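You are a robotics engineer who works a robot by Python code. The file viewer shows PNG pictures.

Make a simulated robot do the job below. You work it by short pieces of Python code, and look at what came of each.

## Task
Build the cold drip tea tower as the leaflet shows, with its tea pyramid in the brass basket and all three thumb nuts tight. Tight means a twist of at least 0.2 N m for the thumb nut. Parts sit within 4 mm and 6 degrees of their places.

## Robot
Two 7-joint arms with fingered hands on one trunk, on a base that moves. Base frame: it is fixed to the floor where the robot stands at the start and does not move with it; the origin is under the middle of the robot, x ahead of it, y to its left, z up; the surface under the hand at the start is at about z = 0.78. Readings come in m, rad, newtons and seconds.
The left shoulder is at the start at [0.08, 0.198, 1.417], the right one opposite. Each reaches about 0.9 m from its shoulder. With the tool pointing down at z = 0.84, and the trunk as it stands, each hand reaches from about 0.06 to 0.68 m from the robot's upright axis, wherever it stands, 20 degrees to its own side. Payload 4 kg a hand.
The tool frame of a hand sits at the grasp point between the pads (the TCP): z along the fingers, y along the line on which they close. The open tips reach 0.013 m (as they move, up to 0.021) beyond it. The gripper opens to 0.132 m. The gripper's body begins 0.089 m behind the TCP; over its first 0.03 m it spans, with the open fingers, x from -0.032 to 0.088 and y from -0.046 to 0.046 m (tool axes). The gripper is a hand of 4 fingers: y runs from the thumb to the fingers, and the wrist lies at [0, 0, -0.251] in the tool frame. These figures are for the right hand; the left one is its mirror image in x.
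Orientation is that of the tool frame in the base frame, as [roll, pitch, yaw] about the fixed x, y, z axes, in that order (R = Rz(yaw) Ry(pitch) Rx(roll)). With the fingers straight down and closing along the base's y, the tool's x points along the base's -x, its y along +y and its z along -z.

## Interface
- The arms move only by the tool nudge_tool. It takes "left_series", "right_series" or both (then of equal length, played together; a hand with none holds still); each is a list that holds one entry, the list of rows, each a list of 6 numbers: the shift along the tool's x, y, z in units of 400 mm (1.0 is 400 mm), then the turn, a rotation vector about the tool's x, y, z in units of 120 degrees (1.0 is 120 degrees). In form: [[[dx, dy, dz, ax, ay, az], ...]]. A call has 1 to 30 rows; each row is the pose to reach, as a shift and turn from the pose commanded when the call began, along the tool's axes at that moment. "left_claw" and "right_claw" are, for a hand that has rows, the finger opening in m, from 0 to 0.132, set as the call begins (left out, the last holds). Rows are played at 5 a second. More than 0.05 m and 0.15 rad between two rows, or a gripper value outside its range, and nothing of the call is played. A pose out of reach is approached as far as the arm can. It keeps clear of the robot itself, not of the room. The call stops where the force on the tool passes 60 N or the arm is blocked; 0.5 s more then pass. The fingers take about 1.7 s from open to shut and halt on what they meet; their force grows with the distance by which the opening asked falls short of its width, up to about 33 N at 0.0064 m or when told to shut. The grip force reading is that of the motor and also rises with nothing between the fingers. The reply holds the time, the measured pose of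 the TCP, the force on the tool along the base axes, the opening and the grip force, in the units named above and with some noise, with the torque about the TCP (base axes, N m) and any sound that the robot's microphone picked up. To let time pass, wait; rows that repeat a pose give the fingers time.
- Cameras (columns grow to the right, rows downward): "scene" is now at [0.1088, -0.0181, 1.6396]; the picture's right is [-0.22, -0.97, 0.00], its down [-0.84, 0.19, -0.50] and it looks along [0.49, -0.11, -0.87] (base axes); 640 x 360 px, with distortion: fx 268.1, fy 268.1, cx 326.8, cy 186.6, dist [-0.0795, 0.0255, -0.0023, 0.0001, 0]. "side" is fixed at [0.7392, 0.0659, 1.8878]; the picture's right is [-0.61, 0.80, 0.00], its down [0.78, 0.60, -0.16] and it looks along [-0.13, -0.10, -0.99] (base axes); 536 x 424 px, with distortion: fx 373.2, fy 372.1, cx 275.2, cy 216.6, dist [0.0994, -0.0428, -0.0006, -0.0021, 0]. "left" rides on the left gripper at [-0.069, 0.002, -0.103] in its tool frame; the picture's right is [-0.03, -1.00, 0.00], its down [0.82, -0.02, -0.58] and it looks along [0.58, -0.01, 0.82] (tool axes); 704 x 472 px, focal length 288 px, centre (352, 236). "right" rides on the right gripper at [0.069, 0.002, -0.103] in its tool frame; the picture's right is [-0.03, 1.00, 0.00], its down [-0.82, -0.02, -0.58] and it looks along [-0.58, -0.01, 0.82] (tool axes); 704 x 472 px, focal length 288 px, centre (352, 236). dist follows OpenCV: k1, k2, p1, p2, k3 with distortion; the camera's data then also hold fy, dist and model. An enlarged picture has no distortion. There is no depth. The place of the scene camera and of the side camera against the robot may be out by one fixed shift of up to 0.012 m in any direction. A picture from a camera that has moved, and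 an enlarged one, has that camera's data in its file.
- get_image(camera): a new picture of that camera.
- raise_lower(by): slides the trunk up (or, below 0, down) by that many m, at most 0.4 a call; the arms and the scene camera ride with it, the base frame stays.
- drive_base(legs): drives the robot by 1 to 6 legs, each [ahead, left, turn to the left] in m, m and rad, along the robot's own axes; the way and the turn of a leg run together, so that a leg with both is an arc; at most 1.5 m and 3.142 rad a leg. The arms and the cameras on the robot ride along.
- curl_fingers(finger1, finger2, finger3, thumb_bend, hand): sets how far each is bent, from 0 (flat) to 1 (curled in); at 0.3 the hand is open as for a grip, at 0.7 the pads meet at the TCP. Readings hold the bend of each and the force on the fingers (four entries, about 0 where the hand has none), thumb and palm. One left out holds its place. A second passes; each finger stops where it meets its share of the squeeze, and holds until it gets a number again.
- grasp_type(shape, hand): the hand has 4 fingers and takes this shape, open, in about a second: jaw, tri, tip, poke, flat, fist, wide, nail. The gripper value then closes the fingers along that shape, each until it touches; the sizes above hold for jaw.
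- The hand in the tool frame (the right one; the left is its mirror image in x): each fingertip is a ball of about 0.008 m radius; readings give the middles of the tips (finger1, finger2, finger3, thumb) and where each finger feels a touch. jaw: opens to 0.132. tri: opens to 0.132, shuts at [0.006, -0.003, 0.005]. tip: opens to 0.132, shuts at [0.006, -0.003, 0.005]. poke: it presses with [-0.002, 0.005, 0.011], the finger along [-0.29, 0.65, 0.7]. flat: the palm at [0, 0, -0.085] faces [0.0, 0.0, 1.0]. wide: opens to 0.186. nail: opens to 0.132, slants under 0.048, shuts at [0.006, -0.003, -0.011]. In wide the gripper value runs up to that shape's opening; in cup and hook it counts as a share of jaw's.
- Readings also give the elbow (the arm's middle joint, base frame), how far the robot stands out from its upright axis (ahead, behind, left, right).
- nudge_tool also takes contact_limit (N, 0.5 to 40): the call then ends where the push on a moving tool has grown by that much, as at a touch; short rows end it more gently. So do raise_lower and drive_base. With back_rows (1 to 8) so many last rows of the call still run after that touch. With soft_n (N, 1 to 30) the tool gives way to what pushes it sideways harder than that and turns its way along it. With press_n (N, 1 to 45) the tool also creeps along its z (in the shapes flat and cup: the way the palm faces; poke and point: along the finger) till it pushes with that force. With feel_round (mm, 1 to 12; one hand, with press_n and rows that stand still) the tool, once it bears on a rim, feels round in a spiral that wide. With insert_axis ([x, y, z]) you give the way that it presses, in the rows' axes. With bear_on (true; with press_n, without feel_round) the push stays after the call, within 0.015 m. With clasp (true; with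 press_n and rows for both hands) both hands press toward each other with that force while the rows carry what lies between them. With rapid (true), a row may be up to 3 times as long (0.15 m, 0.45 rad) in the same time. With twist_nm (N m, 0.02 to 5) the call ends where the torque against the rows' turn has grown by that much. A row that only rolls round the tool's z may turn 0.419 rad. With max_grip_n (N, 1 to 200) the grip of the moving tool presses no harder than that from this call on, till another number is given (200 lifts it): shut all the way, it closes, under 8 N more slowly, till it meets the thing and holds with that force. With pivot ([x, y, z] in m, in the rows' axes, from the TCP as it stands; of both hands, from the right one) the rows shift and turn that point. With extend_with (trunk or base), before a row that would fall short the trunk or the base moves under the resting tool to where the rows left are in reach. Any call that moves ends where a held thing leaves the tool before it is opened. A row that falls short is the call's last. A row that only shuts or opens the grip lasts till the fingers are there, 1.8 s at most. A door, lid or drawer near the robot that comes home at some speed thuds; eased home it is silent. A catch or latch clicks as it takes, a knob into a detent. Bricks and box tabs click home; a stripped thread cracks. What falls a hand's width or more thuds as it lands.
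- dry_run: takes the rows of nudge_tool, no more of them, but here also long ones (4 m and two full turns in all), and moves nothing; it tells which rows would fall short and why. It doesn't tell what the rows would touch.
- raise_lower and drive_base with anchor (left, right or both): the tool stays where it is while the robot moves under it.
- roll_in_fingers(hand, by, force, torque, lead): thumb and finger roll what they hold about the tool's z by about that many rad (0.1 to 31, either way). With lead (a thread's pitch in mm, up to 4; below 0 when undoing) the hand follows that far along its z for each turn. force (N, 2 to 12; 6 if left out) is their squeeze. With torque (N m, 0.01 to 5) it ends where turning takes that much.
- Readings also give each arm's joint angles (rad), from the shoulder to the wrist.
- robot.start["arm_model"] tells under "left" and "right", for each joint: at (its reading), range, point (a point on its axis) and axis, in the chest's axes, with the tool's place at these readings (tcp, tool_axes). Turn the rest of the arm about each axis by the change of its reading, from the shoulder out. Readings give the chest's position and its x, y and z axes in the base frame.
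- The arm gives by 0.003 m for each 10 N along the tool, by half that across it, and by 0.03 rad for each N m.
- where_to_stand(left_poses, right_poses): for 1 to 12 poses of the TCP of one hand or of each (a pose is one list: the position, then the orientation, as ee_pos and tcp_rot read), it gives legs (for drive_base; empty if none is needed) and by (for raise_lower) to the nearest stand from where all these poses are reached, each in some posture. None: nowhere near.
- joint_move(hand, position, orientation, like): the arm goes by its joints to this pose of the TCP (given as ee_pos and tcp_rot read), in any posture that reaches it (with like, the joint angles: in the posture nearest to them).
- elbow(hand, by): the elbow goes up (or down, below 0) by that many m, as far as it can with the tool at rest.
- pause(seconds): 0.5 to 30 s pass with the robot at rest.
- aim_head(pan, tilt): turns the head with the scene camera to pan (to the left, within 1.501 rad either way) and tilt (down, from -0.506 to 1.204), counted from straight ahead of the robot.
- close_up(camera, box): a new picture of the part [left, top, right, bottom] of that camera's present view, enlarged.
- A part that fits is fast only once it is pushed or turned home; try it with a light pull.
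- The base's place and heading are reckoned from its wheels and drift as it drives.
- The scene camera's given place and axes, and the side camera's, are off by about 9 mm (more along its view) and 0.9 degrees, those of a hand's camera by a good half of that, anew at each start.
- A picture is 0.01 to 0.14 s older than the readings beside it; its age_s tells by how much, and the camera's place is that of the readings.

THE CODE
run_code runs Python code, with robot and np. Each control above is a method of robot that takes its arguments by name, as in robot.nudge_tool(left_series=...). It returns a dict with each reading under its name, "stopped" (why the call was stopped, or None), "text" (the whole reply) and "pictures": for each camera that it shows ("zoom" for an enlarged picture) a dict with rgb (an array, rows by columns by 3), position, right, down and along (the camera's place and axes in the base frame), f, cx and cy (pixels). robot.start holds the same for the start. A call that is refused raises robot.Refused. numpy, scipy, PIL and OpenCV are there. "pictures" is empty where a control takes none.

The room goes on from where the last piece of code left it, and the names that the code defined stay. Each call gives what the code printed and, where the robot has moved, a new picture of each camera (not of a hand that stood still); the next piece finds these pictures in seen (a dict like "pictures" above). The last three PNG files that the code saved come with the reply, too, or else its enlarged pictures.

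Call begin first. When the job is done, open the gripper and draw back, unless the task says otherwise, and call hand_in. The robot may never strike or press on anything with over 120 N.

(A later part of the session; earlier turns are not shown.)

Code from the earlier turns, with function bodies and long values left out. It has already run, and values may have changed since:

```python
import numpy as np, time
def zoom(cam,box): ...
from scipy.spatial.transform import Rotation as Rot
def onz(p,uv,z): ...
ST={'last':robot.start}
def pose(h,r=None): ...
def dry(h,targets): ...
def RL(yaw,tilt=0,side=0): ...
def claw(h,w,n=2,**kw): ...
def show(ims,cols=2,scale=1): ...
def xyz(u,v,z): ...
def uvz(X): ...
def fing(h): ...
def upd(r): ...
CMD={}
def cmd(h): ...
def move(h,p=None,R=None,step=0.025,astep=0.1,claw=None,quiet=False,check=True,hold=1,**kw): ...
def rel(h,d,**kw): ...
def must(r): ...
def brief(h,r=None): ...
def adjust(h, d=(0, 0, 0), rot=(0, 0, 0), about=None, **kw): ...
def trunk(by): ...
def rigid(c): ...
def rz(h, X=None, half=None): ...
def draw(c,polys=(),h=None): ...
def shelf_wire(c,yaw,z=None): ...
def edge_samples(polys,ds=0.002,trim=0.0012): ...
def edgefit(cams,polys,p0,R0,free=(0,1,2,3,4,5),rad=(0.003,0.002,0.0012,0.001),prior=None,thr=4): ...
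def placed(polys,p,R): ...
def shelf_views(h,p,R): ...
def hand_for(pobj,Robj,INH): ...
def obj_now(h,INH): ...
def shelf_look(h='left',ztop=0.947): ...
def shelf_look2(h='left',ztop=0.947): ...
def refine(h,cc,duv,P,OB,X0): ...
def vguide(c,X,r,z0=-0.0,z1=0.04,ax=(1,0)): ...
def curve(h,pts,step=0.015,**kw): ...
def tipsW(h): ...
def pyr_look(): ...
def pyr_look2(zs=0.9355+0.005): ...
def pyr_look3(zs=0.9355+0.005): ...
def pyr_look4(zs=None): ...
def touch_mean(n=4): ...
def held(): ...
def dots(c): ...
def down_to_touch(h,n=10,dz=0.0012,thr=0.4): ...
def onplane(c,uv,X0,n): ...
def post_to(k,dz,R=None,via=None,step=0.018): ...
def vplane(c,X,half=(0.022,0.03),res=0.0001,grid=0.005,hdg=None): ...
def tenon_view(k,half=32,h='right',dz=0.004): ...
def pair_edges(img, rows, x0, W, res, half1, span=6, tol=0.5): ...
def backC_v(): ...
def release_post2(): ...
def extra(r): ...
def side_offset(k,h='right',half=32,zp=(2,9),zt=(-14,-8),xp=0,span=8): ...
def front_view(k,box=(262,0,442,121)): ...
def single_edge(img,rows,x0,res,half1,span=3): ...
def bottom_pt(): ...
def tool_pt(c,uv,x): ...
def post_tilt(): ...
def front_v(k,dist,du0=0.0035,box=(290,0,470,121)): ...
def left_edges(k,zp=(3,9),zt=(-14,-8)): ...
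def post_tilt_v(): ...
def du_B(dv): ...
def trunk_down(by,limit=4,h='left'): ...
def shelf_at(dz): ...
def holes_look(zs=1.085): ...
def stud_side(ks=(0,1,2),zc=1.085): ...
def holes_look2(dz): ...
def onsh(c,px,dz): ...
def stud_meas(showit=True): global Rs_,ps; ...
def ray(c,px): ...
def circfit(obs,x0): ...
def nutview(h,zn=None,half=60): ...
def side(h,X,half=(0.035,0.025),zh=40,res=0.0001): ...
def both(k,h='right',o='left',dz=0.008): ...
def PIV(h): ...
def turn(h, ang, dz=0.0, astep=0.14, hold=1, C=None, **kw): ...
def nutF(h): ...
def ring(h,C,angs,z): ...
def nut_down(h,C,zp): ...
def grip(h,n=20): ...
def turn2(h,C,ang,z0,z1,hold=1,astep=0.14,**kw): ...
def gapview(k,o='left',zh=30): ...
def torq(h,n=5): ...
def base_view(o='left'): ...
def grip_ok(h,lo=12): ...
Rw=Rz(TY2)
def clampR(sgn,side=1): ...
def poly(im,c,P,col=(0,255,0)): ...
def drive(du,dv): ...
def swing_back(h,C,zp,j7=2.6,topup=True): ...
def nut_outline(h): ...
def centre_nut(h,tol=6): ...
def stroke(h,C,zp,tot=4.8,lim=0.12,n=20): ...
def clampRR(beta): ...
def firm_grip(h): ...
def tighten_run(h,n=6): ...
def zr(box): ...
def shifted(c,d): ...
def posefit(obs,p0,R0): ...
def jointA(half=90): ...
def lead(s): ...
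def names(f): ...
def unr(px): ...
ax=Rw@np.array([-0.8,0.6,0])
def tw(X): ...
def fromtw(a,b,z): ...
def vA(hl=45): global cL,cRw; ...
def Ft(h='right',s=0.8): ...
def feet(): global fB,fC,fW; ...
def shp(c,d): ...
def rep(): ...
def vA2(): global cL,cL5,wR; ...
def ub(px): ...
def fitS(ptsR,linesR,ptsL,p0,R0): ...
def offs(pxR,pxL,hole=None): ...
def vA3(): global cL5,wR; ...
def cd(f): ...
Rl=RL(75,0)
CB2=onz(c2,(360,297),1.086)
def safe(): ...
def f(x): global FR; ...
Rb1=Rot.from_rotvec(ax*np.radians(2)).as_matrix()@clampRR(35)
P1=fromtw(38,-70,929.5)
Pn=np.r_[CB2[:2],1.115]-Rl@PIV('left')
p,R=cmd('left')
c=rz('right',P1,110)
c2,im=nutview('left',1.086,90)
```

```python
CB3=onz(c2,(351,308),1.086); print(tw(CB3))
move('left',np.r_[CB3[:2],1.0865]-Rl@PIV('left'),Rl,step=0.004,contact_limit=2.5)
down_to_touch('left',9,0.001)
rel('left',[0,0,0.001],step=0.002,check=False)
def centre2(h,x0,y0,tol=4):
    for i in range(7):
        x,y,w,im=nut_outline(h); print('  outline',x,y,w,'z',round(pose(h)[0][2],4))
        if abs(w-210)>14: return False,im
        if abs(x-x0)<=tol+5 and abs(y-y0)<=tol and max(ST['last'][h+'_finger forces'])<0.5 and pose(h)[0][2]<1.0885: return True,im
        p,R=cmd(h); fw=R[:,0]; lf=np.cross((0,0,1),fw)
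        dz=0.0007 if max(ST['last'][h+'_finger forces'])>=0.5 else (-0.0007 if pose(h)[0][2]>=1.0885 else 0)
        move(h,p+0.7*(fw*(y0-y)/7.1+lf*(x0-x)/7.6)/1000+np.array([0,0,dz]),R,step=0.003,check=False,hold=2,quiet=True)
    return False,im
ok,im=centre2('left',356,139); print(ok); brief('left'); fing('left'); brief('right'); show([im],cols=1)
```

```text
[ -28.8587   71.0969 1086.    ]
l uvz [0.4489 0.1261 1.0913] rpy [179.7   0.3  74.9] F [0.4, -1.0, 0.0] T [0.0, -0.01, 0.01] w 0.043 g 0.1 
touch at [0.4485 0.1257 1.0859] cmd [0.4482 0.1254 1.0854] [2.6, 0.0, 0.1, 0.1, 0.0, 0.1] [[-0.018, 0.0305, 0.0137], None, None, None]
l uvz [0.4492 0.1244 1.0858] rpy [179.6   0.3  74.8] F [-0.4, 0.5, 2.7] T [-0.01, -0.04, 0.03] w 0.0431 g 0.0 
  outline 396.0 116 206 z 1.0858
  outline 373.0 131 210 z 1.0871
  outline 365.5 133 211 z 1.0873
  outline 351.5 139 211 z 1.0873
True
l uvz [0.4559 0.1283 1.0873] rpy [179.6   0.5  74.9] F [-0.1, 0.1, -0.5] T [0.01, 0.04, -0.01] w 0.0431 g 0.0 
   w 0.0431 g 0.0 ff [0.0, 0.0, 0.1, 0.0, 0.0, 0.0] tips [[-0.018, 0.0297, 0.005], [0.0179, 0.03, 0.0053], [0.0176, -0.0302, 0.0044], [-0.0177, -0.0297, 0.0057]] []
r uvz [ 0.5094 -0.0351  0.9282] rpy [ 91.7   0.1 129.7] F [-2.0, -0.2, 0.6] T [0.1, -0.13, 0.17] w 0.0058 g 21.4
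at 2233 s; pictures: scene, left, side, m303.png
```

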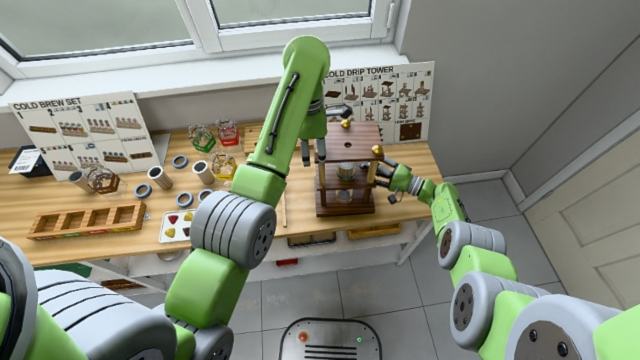

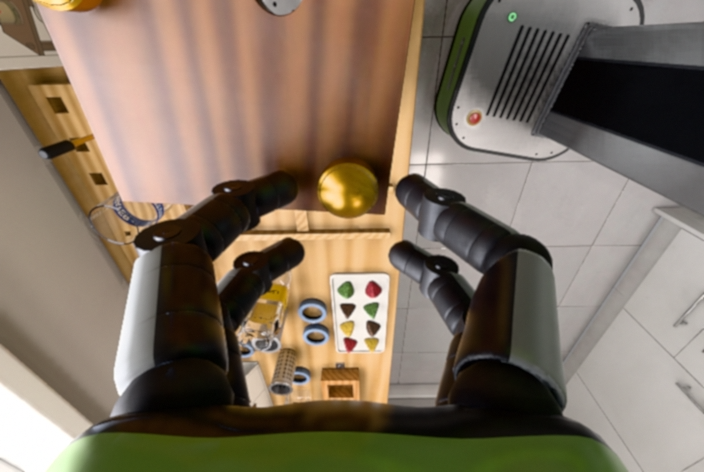

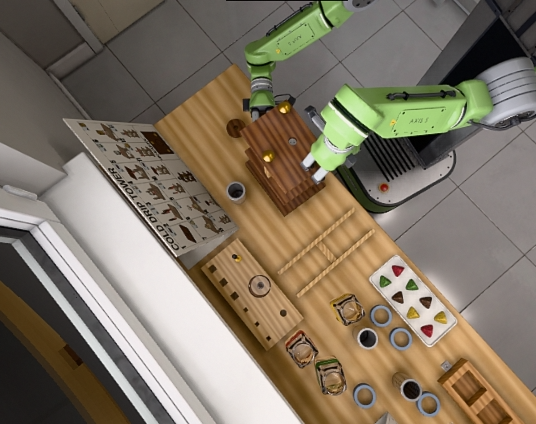

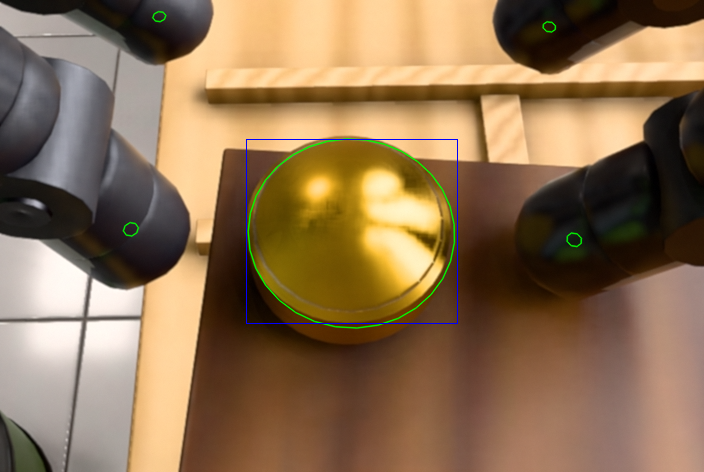

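```python
for i in range(2):
    Ft('right',1.0); fing('right'); x,y,w,im=nut_outline('left'); print(x,y,w)
c=rz('right',P1,200); z=zoom('scene',[295,105,395,225])
show([np.rot90(c['rgb'],-1).copy(),z['rgb']],cols=2)
```

```text
F tower [-1.7 -0.6  0.5] T [ 0.11 -0.1   0.17] tcp [ 39.9 -67.5 928.2]
   w 0.0058 g 21.4 ff [18.7, 18.1, 17.9, 0.0, 18.4, 0.1] tips [[0.0177, 0.0086, 0.003], [-0.0183, 0.0097, 0.005], [-0.0184, -0.0068, 0.0033], [0.0179, -0.0073, 0.0031]] [('right_touch', [[0.0189, 0.0079, 0.0083], [-0.0183, 0.0075, 0.006], [-0.0184, -0.0046, 0.0065], [0.0183, -0.0053, 0.0031]])]
353.0 139 212
  F tower [-1.8 -0.4  0.4] T [ 0.16 -0.08  0.17] tcp [ 39.9 -67.5 928.1]
   w 0.0059 g 22.5 ff [19.0, 18.2, 17.8, 0.0, 19.2, 0.0] tips [[0.0177, 0.0086, 0.003], [-0.0183, 0.0097, 0.005], [-0.0177, -0.0068, 0.0028], [0.0179, -0.0073, 0.0031]] [('right_touch', [[0.0196, 0.0066, 0.0089], [-0.0182, 0.0068, 0.0066], [-0.0179, -0.0045, 0.0065], [0.0182, -0.0051, 0.0033]])]
352.5 139 213
at 2235 s; pictures: scene, side, m304.png
```

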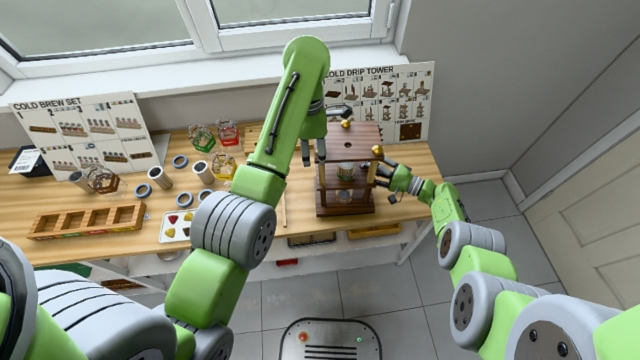

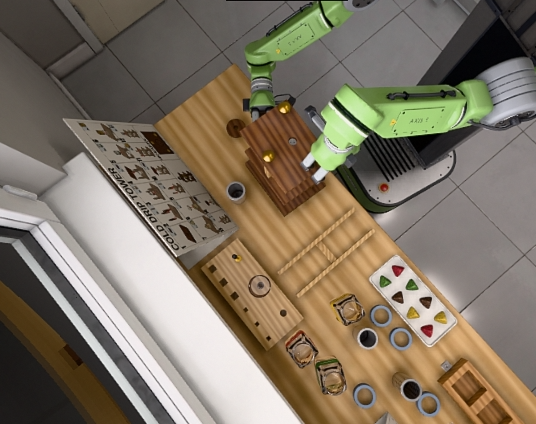

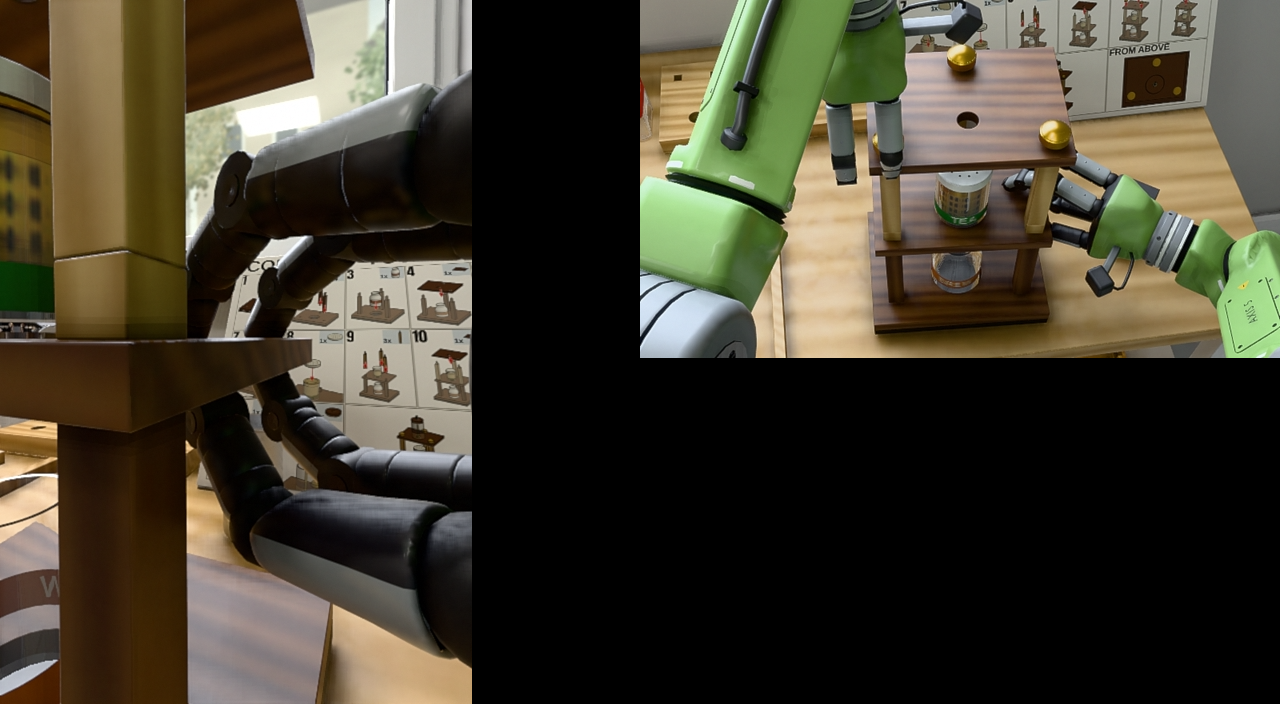

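```python
claw('left',0.013,7,max_grip_n=30)
brief('left'); fing('left')
if grip_ok('left',16):
    p,R=cmd('left'); Cn=p+R@PIV('left'); j0=ST['last']['left_joint angles'][6]
    def tnow():
        r=ST['last']; p,R=pose('left'); Tn=np.array(r['left_ft_torque'])-np.cross(R@PIV('left'),np.array(r['left_ft_force']))
        print('  now twist %.3f'%Tn[2],'F',r['left_ft_force'],'T',r['left_ft_torque'],'turned %.2f'%(j0-r['left_joint angles'][6]),'ff',r['left_finger forces'],r['stopped'])
        return Tn[2]
    tnow()
    r=turn2('left',Cn,0.45,Cn[2],Cn[2],astep=0.04,twist_nm=0.32); tnow(); fing('left')
    torq('left',1); brief('right')
    claw('left',0.044,3)
brief('left'); fing('left'); brief('right')
c,im=nutview('left',None,70); show([im],cols=1)
```

```text
l uvz [0.4558 0.1283 1.0871] rpy [179.6   0.3  74.9] F [-0.9, 0.7, 0.0] T [0.04, 0.0, -0.07] w 0.016 g 17.1 
   w 0.016 g 17.1 ff [18.4, 0.0, 0.1, 0.0, 19.5, 0.0] tips [[-0.0176, 0.0178, 0.005], [0.0182, 0.0052, 0.0002], [0.0182, -0.006, 0.0017], [-0.0191, -0.0168, 0.0051]] [('left_touch', [[-0.017, 0.0126, 0.0049], None, None, [-0.0188, -0.0129, 0.0049]])]
  now twist -0.051 F [-0.9, 0.7, 0.0] T [0.04, 0.0, -0.07] turned 0.00 ff [18.4, 0.0, 0.1, 0.0, 19.5, 0.0] None
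  now twist -0.012 F [-1.5, -1.2, 0.7] T [-0.04, -0.02, -0.02] turned 0.44 ff [0.8, 0.0, 0.0, 0.1, 0.9, 0.1] None
   w 0.0106 g 0.7 ff [0.8, 0.0, 0.0, 0.1, 0.9, 0.1] tips [[-0.0181, 0.0096, 0.0038], [0.0183, 0.0108, 0.0038], [0.0176, -0.0103, 0.0038], [-0.0181, -0.0122, 0.0047]] [('left_touch', [[-0.0115, 0.0074, 0.0052], None, None, [-0.0122, -0.0084, 0.0047]])]
  twist about nut -0.023 F [-1.3  -0.99  0.49] T [ 0.    0.   -0.03] ff [0.8, 0.0, 0.0, 0.0, 0.7, 0.0] j7 1.0 pinch [0.4551 0.1104 1.0825]
r uvz [ 0.5077 -0.0423  0.9313] rpy [ 91.1   0.3 128.2] F [-10.2, -6.1, 10.0] T [0.17, -0.33, -0.61] w 0.0 g 22.1 
l uvz [0.4626 0.1263 1.0879] rpy [180.    0.1  49.3] F [0.3, -0.2, 2.1] T [-0.04, -0.04, 0.02] w 0.0446 g 0.0 
   w 0.0446 g 0.0 ff [1.7, 0.0, 0.0, 0.0, 0.0, 0.0] tips [[-0.0182, 0.0292, 0.0049], [0.0174, 0.0296, 0.0052], [0.0187, -0.0286, 0.0043], [-0.0175, -0.0307, 0.0049]] [('left_touch', [[-0.0226, 0.0284, 0.0156], None, None, None])]
r uvz [ 0.5079 -0.0419  0.9313] rpy [ 91.2   0.2 128.5] F [-8.7, -6.5, 10.2] T [0.18, -0.26, -0.4] w 0.0 g 21.9
at 2245 s; pictures: scene, right, left, side, m305.png
```

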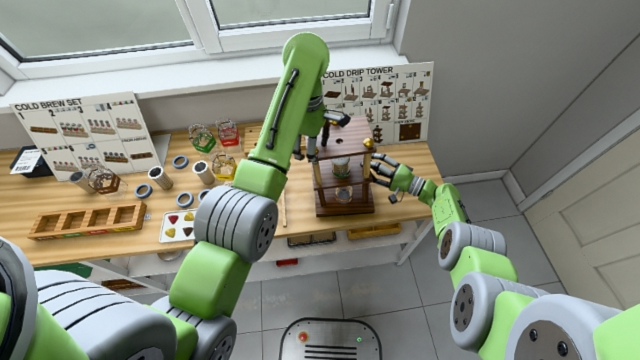

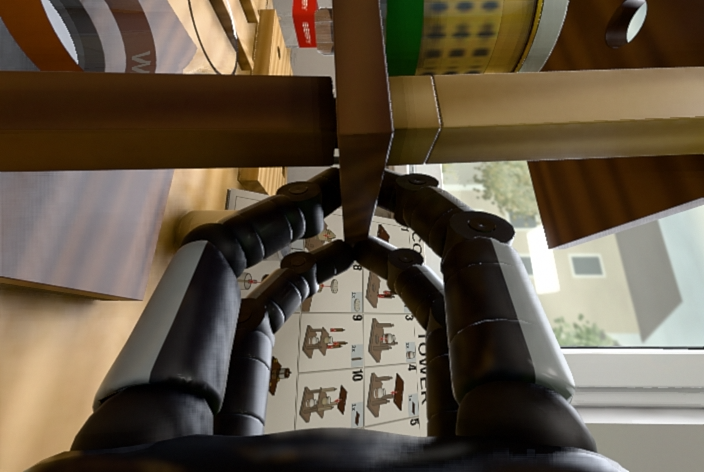

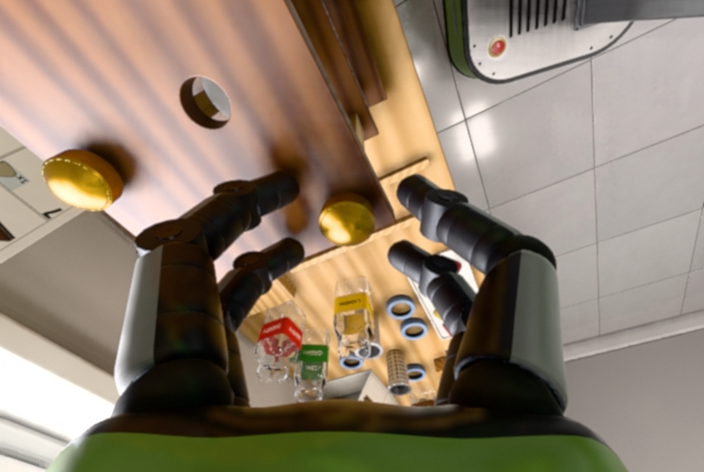

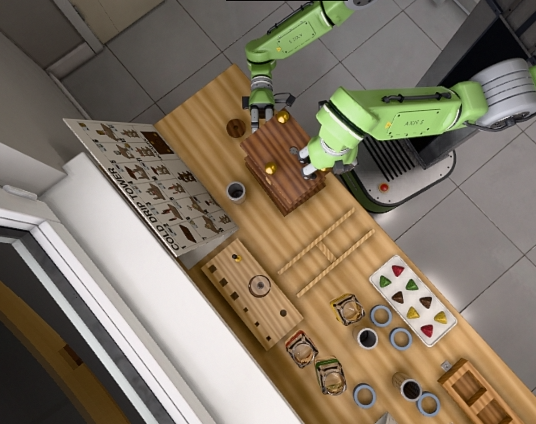

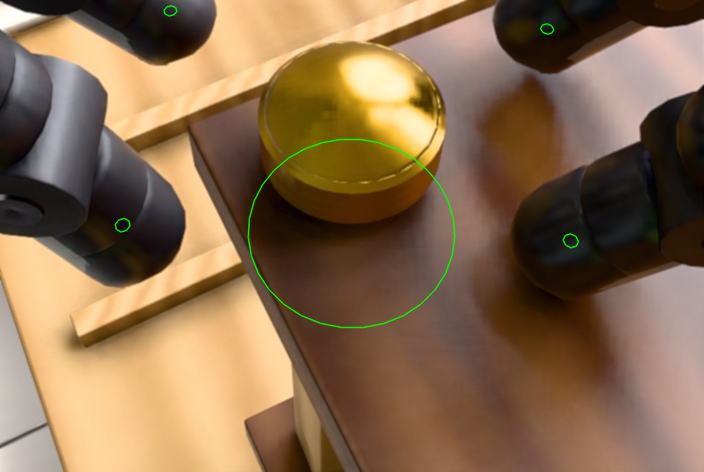

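```python
CMD.clear()
claw('right',0.0,n=2,max_grip_n=4)
print(ST['last']['stopped']); brief('right'); fing('right')
claw('right',0.032,n=4)
print(ST['last']['stopped'])
Ft('right',0.5); print('L',(Rw.T@np.array(ST['last']['left_mean force'])).round(1)); fing('right'); fing('left')
c=rz('right',P1,220); z=zoom('scene',[295,105,395,225])
show([np.rot90(c['rgb'],-1).copy(),z['rgb']],cols=2)
```

```text
None
r uvz [ 0.5077 -0.0419  0.9312] rpy [ 91.2   0.2 128.6] F [-8.6, -8.4, 10.7] T [0.13, -0.22, -0.29] w 0.0 g 6.1 
   w 0.0 g 6.1 ff [10.1, 22.7, 6.6, 0.0, 6.4, 0.0] tips [[0.018, 0.0137, 0.0071], [-0.0185, 0.0104, 0.0058], [-0.0184, -0.0041, 0.0033], [0.0195, -0.0038, 0.0042]] [('right_touch', [[0.0185, 0.0109, 0.0067], [-0.0166, 0.0103, 0.013], [-0.0158, -0.0016, 0.0126], [0.0185, -0.0008, 0.0046]])]
None
  F tower [ 0.3  0.1 -0. ] T [0.   0.03 0.  ] tcp [ 39.1 -76.1 932.1]
L [ 0.7 -0.   0.3]
   w 0.0326 g 0.0 ff [0.0, 0.0, 0.1, 0.1, 0.0, 0.1] tips [[0.0182, 0.0243, 0.0051], [-0.0172, 0.025, 0.0048], [-0.0184, -0.0241, 0.0048], [0.0189, -0.0249, 0.0043]] []
   w 0.045 g 0.0 ff [0.1, 0.0, 0.0, 0.0, 0.0, 0.1] tips [[-0.0175, 0.0298, 0.0052], [0.0183, 0.029, 0.005], [0.0187, -0.0286, 0.0043], [-0.0175, -0.0307, 0.0049]] []
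at 2249 s; pictures: scene, right, side, m306.png
```

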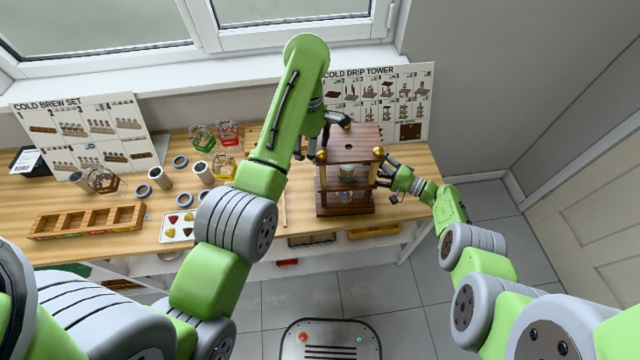

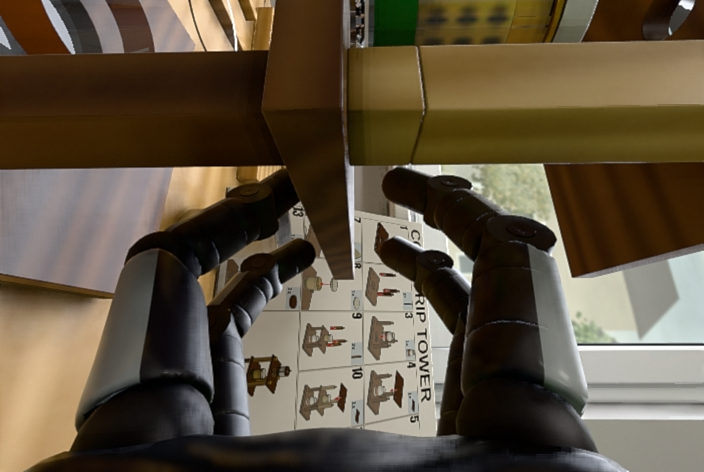

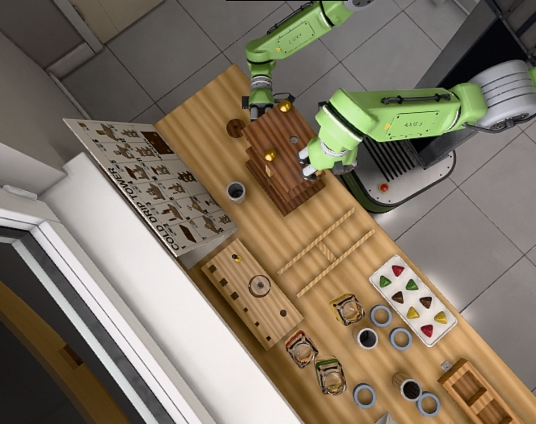

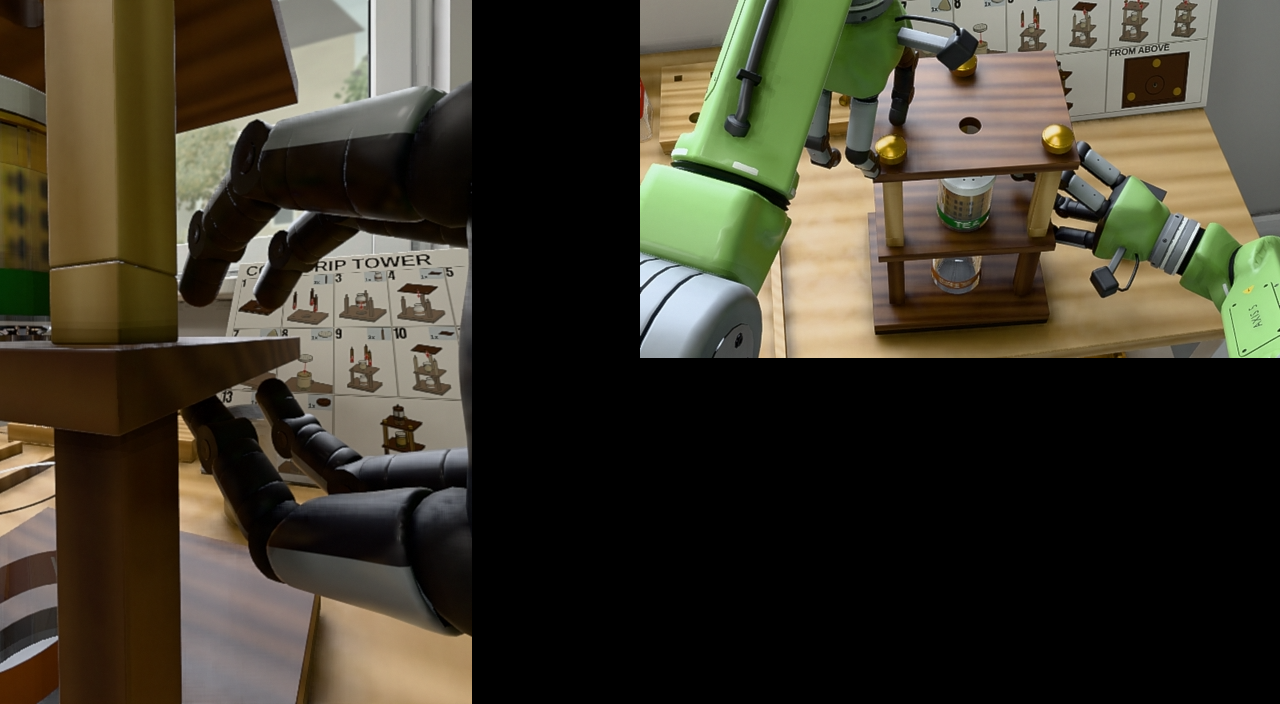

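```python
claw('right',0.045,max_grip_n=26)
rel('left',[0,0,0.032],step=0.004,contact_limit=3)
p,R=cmd('right')
move('right',p-0.085*R[:,2],R,step=0.008,contact_limit=3)
Rs=clampRR(60); Ps=fromtw(-68.3,-57,1056.5)
path=[(fromtw(-60,-170,1000),clampRR(40)),(fromtw(-110,-120,1056),clampRR(55)),(Ps+Rw@np.array([-0.025,0,0]),Rs)]
print(dry('right',path+[(Ps,Rs)]))
z=zoom('scene',[295,105,395,225]); show([z['rgb']],cols=1)
```

```text
l uvz [0.4617 0.1276 1.1203] rpy [-179.9    0.1   49.2] F [-0.1, -0.5, 0.0] T [0.0, -0.01, -0.01] w 0.045 g 0.1 
r uvz [ 0.4557 -0.1047  0.9302] rpy [ 92.1  -0.2 129.1] F [-0.5, 0.6, 0.2] T [-0.01, 0.0, 0.02] w 0.0446 g 0.1 
every row is in reach
at 2257 s; pictures: scene, right, left, side, m307.png
```

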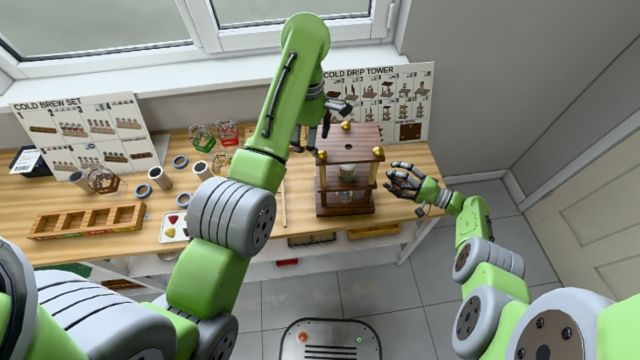

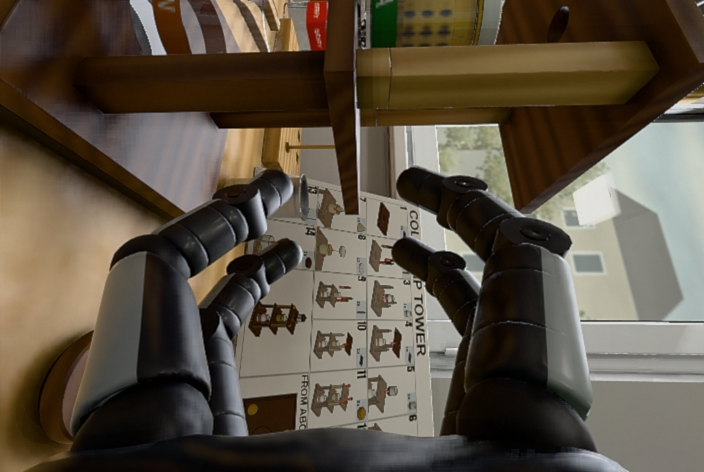

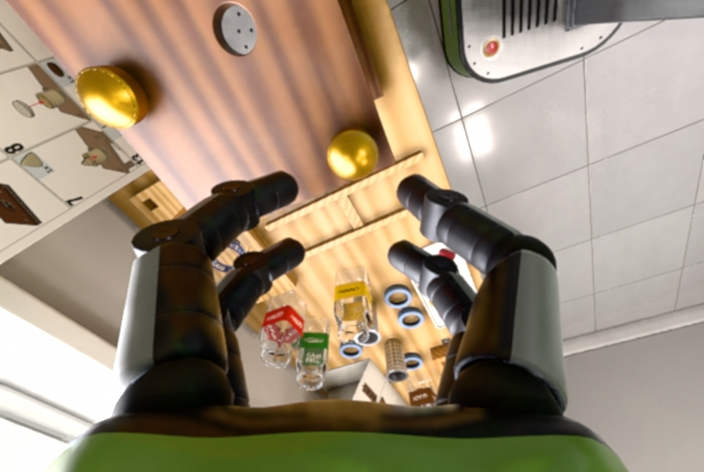

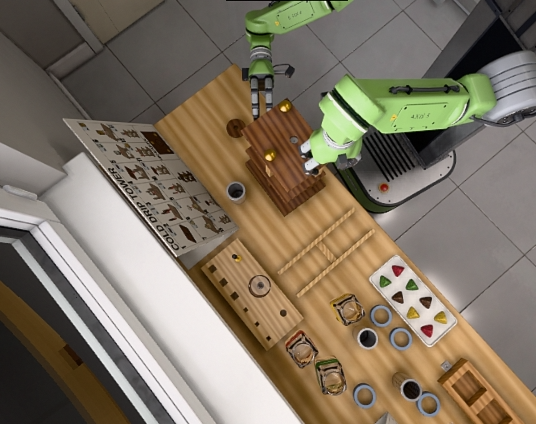

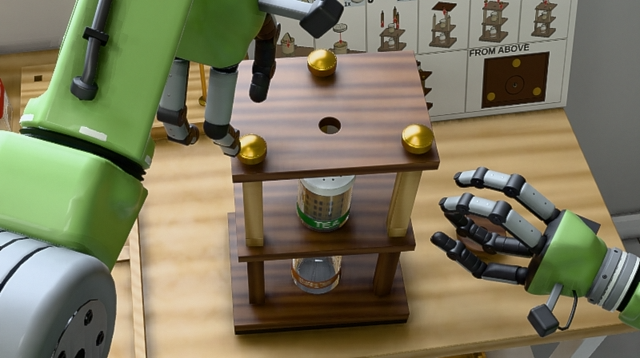

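```python
claw('right',0.005,n=3)
curve('right',path,contact_limit=3)
move('left',np.r_[CB3[:2],1.115]-Rl@PIV('left'),Rl,step=0.01,contact_limit=3)
move('right',Ps+Rw@np.array([-0.007,0,0]),Rs,step=0.004,contact_limit=1.5)
fing('right')
c=rz('right',Ps,110); z=zoom('side',[255,85,345,165])
show([np.rot90(c['rgb'],-1).copy(),z['rgb']],cols=2)
```

```text
r uvz [ 0.3642 -0.0821  1.0489] rpy [ 90.8  -0.2 111.9] F [0.4, 0.3, 0.3] T [-0.01, 0.02, -0.01] w 0.0052 g 0.1 STOP stopped in row 13 (right hand): the arm was blocked (arm near the robot's b
l uvz [0.4466 0.1245 1.1205] rpy [179.9  -0.1  75. ] F [0.1, 0.1, -0.2] T [0.01, 0.0, 0.03] w 0.045 g 0.1 
r uvz [ 0.364  -0.0823  1.0491] rpy [ 90.8  -0.2 111.9] F [-0.1, 0.0, -0.1] T [-0.02, 0.0, 0.01] w 0.0052 g 0.1 STOP stopped in row 2 (right hand): the arm was blocked (arm near the robot's bo
   w 0.0052 g 0.1 ff [0.1, 0.0, 0.0, 0.1, 0.1, 0.1] tips [[0.0175, 0.0103, 0.0055], [-0.0174, 0.0108, 0.0046], [-0.0184, -0.0098, 0.0055], [0.0181, -0.0099, 0.0049]] []
at 2269 s; pictures: scene, right, left, side, m308.png
```

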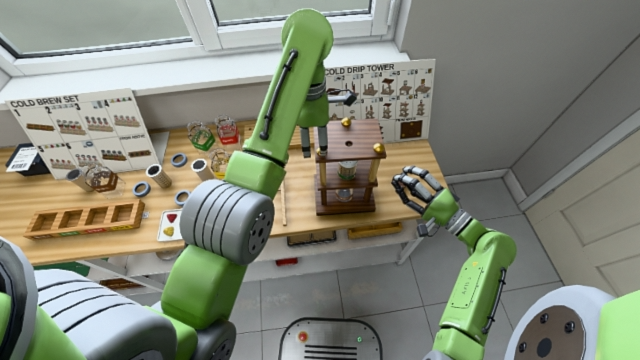

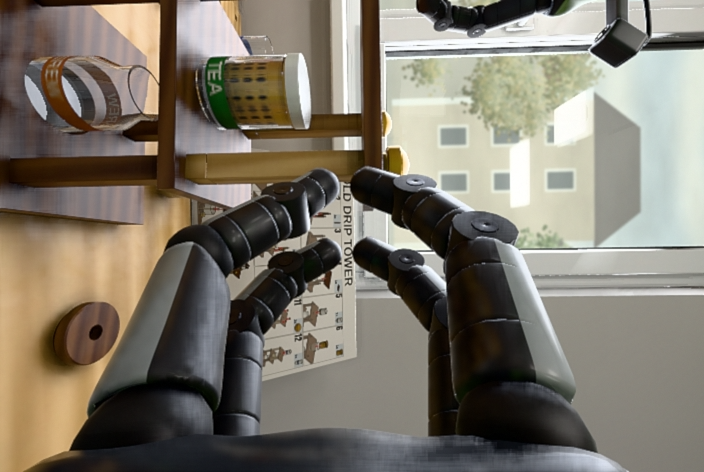

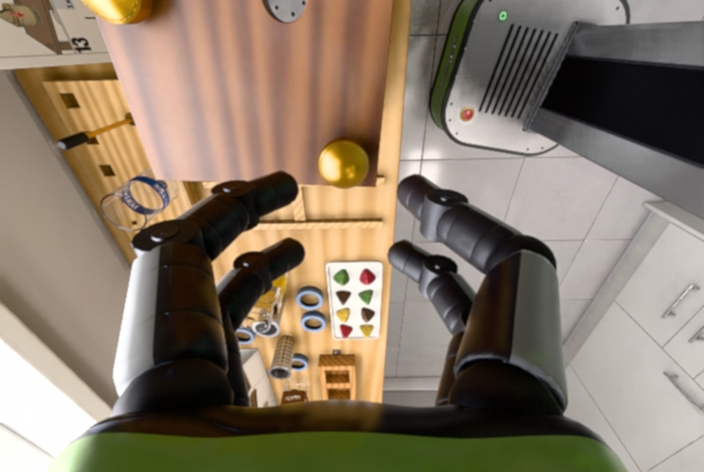

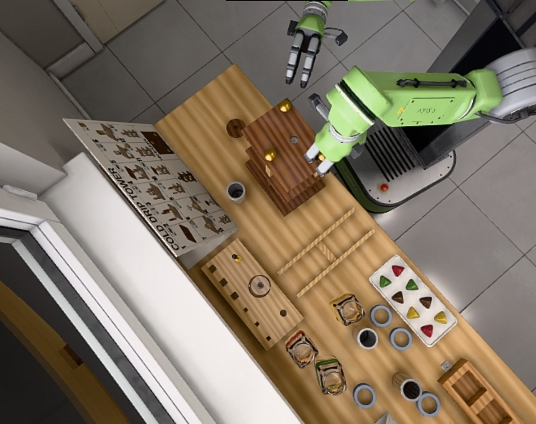

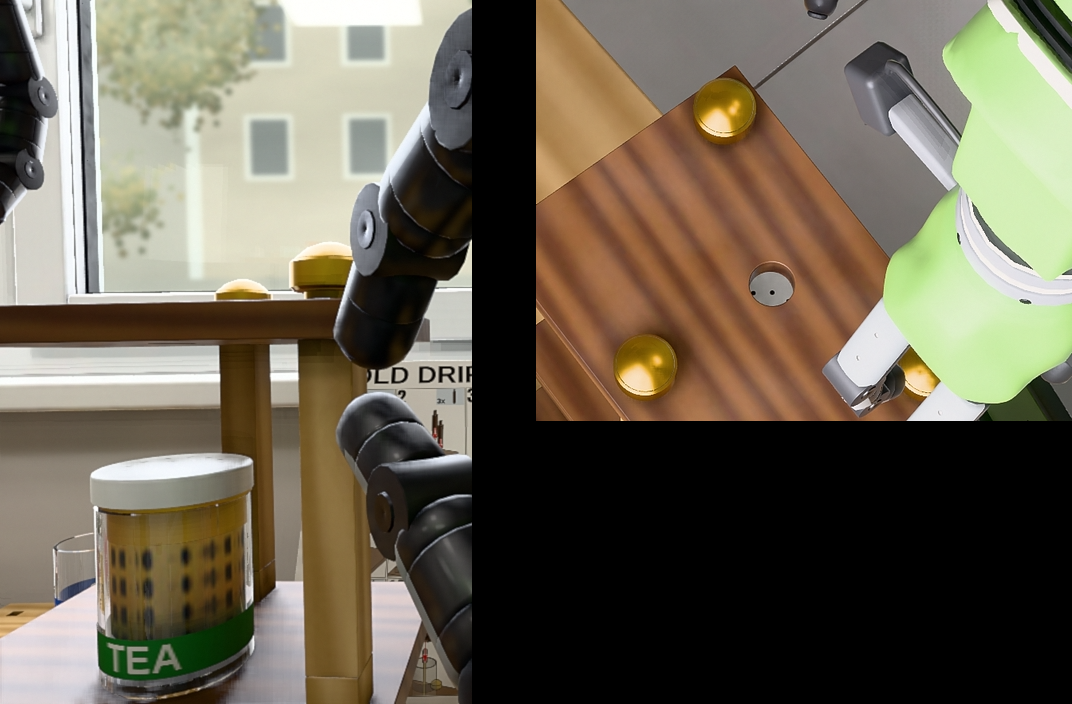

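```python
r=ST['last']; print(r['stopped']); print(uvz(r['right_elbow']),r['right_joint angles'])
upd(robot.elbow(hand='right',by=0.06)); CMD.pop('right',None)
r=ST['last']; print(r['stopped'],uvz(r['right_elbow']),r['right_joint angles']); brief('right'); brief('left')
Rs=clampRR(48)
ball=fromtw(-55,-70,1066.5)
Ps=ball-Rs@np.array([-0.018,0.0105,0.005]); print(tw(Ps))
print(dry('right',[(Ps+Rw@np.array([-0.02,0,0]),Rs),(Ps,Rs)]))
```

```text
stopped in row 2 (right hand): the arm was blocked (arm near the robot's body); the commanded pose is now the measured one
[-0.0672 -0.0202  1.1115] [0.555, -0.752, 0.995, 1.258, 2.046, -1.59, -1.164]
None [-0.0672 -0.0202  1.1115] [0.555, -0.752, 0.995, 1.258, 2.046, -1.59, -1.166]
r uvz [ 0.364  -0.082   1.0488] rpy [ 90.8  -0.2 111.9] F [0.1, -0.8, -0.2] T [0.0, -0.02, -0.01] w 0.0052 g 0.0 
l uvz [0.4465 0.1246 1.1207] rpy [179.9  -0.1  74.9] F [-0.6, 0.0, -0.7] T [-0.01, 0.0, 0.0] w 0.045 g 0.1 
[ -70.7601  -59.969  1056.    ]
every row is in reach
at 2270 s; pictures: scene, side
```

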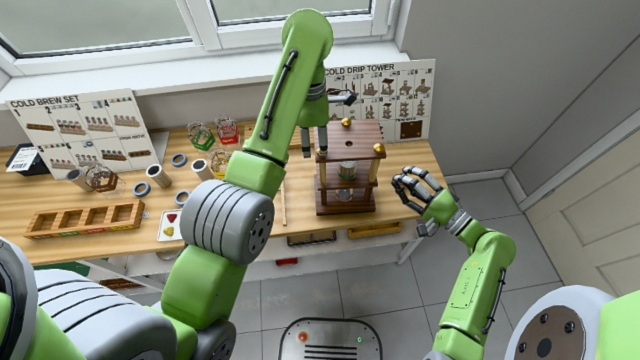

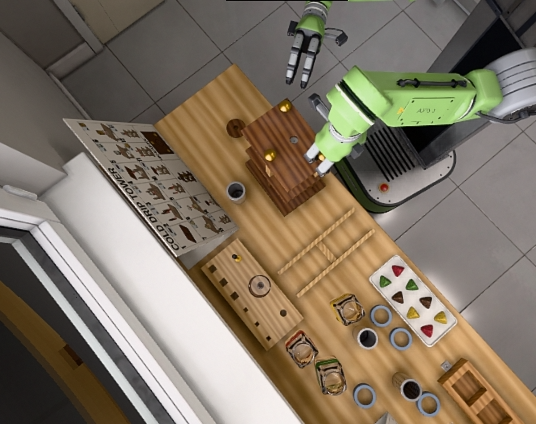

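```python
move('right',fromtw(-70,-190,1055),clampRR(45),step=0.012,contact_limit=3)
r=ST['last']; print(r['stopped'],uvz(r['right_elbow']),r['right_joint angles'])
upd(robot.elbow(hand='right',by=0.07)); CMD.pop('right',None)
r=ST['last']; print(r['stopped'],uvz(r['right_elbow']),r['right_joint angles']); brief('right'); brief('left'); print(r['text'][:200])
```

```text
r uvz [ 0.3931 -0.1533  1.0565] rpy [ 90.   -0.1 119.5] F [0.3, 0.4, 1.3] T [-0.01, 0.0, -0.02] w 0.0052 g 0.0 
None [ 0.0029 -0.0959  1.1107] [0.661, -0.353, 0.925, 0.953, 2.189, -1.913, -1.002]
None [ 0.0087 -0.101   1.1502] [0.66, -0.339, 0.977, 0.744, 2.187, -1.911, -1.148]
r uvz [ 0.3922 -0.1526  1.0572] rpy [ 90.    0.1 119.5] F [-0.2, 0.5, 0.0] T [0.01, -0.01, -0.01] w 0.0052 g 0.0 
l uvz [0.4465 0.1241 1.1204] rpy [179.9  -0.1  74.9] F [0.4, -0.1, -0.2] T [-0.02, -0.02, -0.01] w 0.045 g 0.1 
time_s: 2274.5
left_ee_pos: [0.464, 0.0251, 1.1204]
left_tcp_rot: [3.139, -0.001, 1.307]
left_ft_force: [0.4, -0.1, -0.2]
left_ft_torque: [-0.02, -0.02, -0.01]
left_grip_width: 0.045
left_finger_force
at 2274 s; pictures: scene, right, side
```

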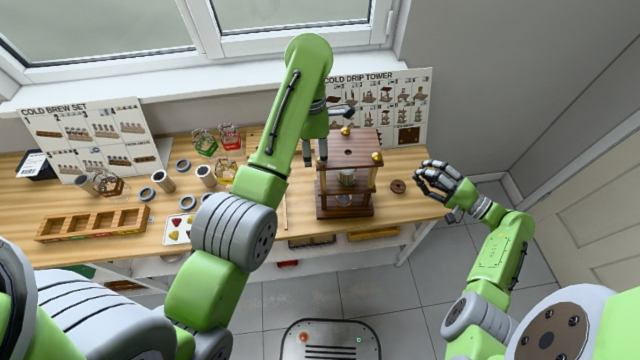

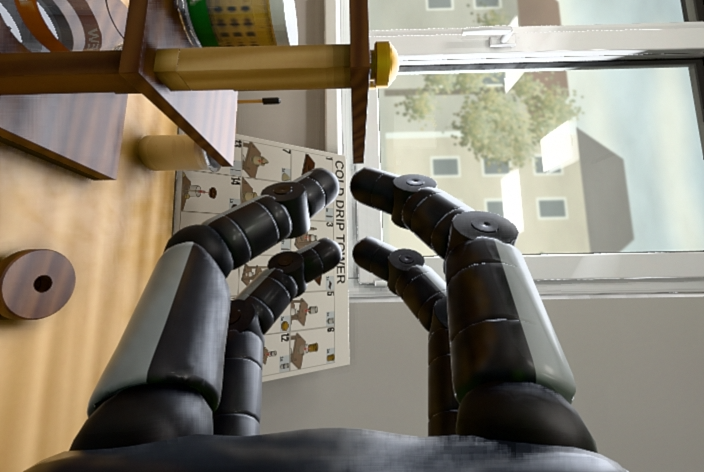

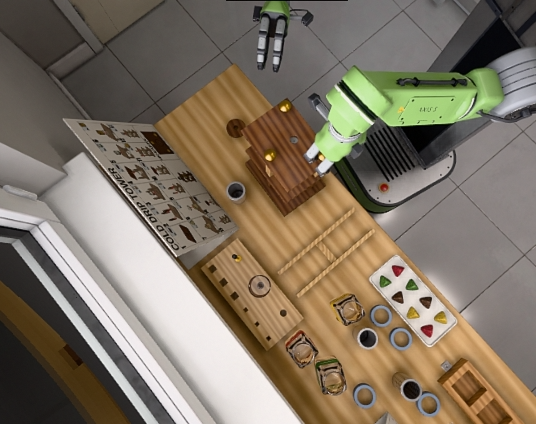

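```python
Rs=clampRR(30)
ball=fromtw(-56,-68,1066.5)
Ps=ball-Rs@np.array([-0.018,0.0105,0.005]); print(tw(Ps))
curve('right',[(fromtw(-92,-130,1056),Rs),(Ps+Rw@np.array([-0.014,0,0]),Rs)],contact_limit=2)
r=ST['last']; print(r['stopped'],uvz(r['right_elbow']),r['right_joint angles'])
if not r['stopped']:
    move('right',Ps+Rw@np.array([-0.006,0,0]),Rs,step=0.003,contact_limit=1.5)
fing('right'); brief('left')
c=rz('right',Ps,110); z=zoom('side',[255,75,345,155])
show([np.rot90(c['rgb'],-1).copy(),z['rgb']],cols=2)
```

```text
[ -74.0885  -63.3301 1056.    ]
r uvz [ 0.3827 -0.0241  1.0544] rpy [ 90.4   0.  134.1] F [-0.1, -0.3, 0.1] T [0.01, -0.02, 0.02] w 0.0052 g 0.1 
None [-0.0025 -0.0718  1.1462] [0.403, -0.442, 0.995, 0.836, 2.182, -1.911, -1.141]
r uvz [ 0.3885 -0.0221  1.0548] rpy [ 90.4   0.  134.1] F [-0.1, -0.3, -0.3] T [0.01, 0.0, 0.02] w 0.0052 g 0.0 
   w 0.0052 g 0.0 ff [0.0, 0.1, 0.0, 0.0, 0.1, 0.0] tips [[0.0175, 0.0103, 0.0055], [-0.0174, 0.0108, 0.0046], [-0.0184, -0.0098, 0.0055], [0.0181, -0.0099, 0.0049]] []
l uvz [0.4465 0.1244 1.1207] rpy [179.9  -0.1  74.9] F [0.3, -0.7, 0.0] T [0.01, -0.04, 0.0] w 0.045 g 0.2
at 2281 s; pictures: scene, right, side, m309.png
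```

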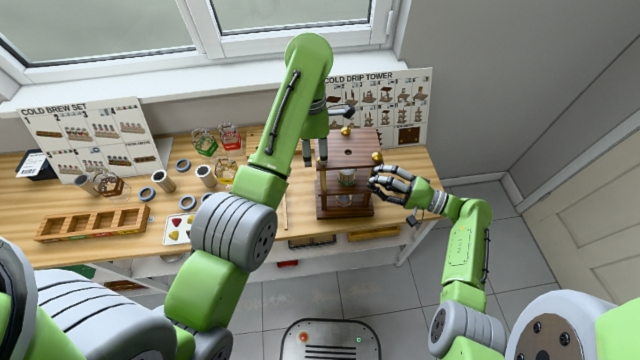

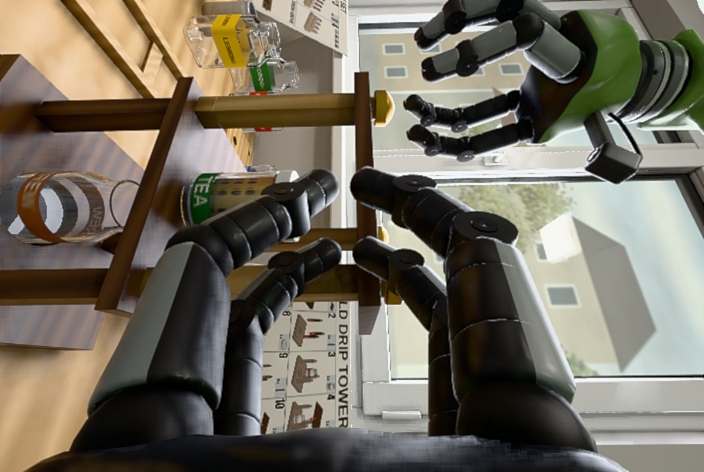

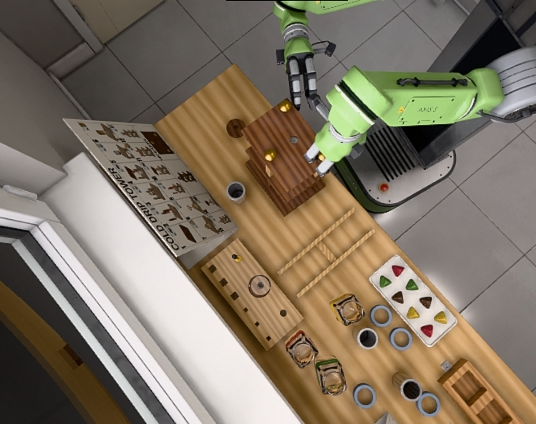

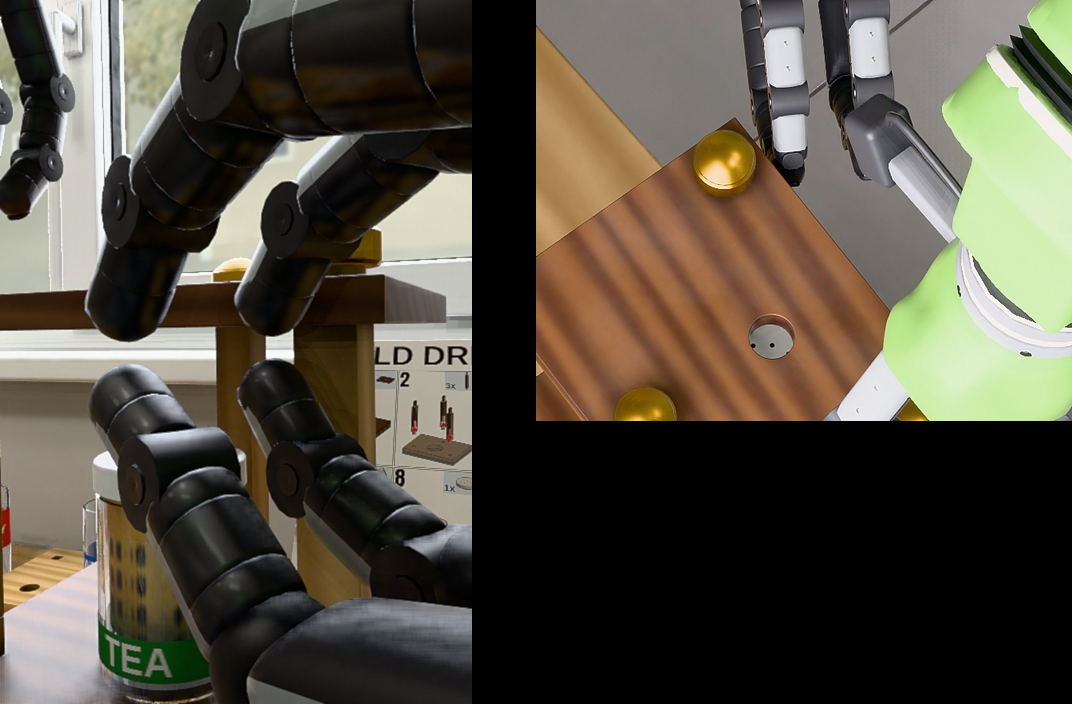

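```python
for k in range(10):
    rel('right',Rw@np.array([0.001,0,0]),step=0.002,check=False,quiet=True)
    ff=ST['last']['right_finger forces']
    if max(ff)>0.3: break
print(k,ff); brief('right')
c2,im=nutview('left',1.086,90); show([im],cols=1)
```

```text
4 [0.0, 0.6, 0.0, 0.0, 0.0, 0.0]
r uvz [ 0.3951 -0.0237  1.055 ] rpy [ 90.4   0.  134.1] F [-1.7, 0.1, -0.7] T [-0.02, -0.01, -0.01] w 0.0055 g 0.1
at 2284 s; pictures: scene, right, side, m310.png
```

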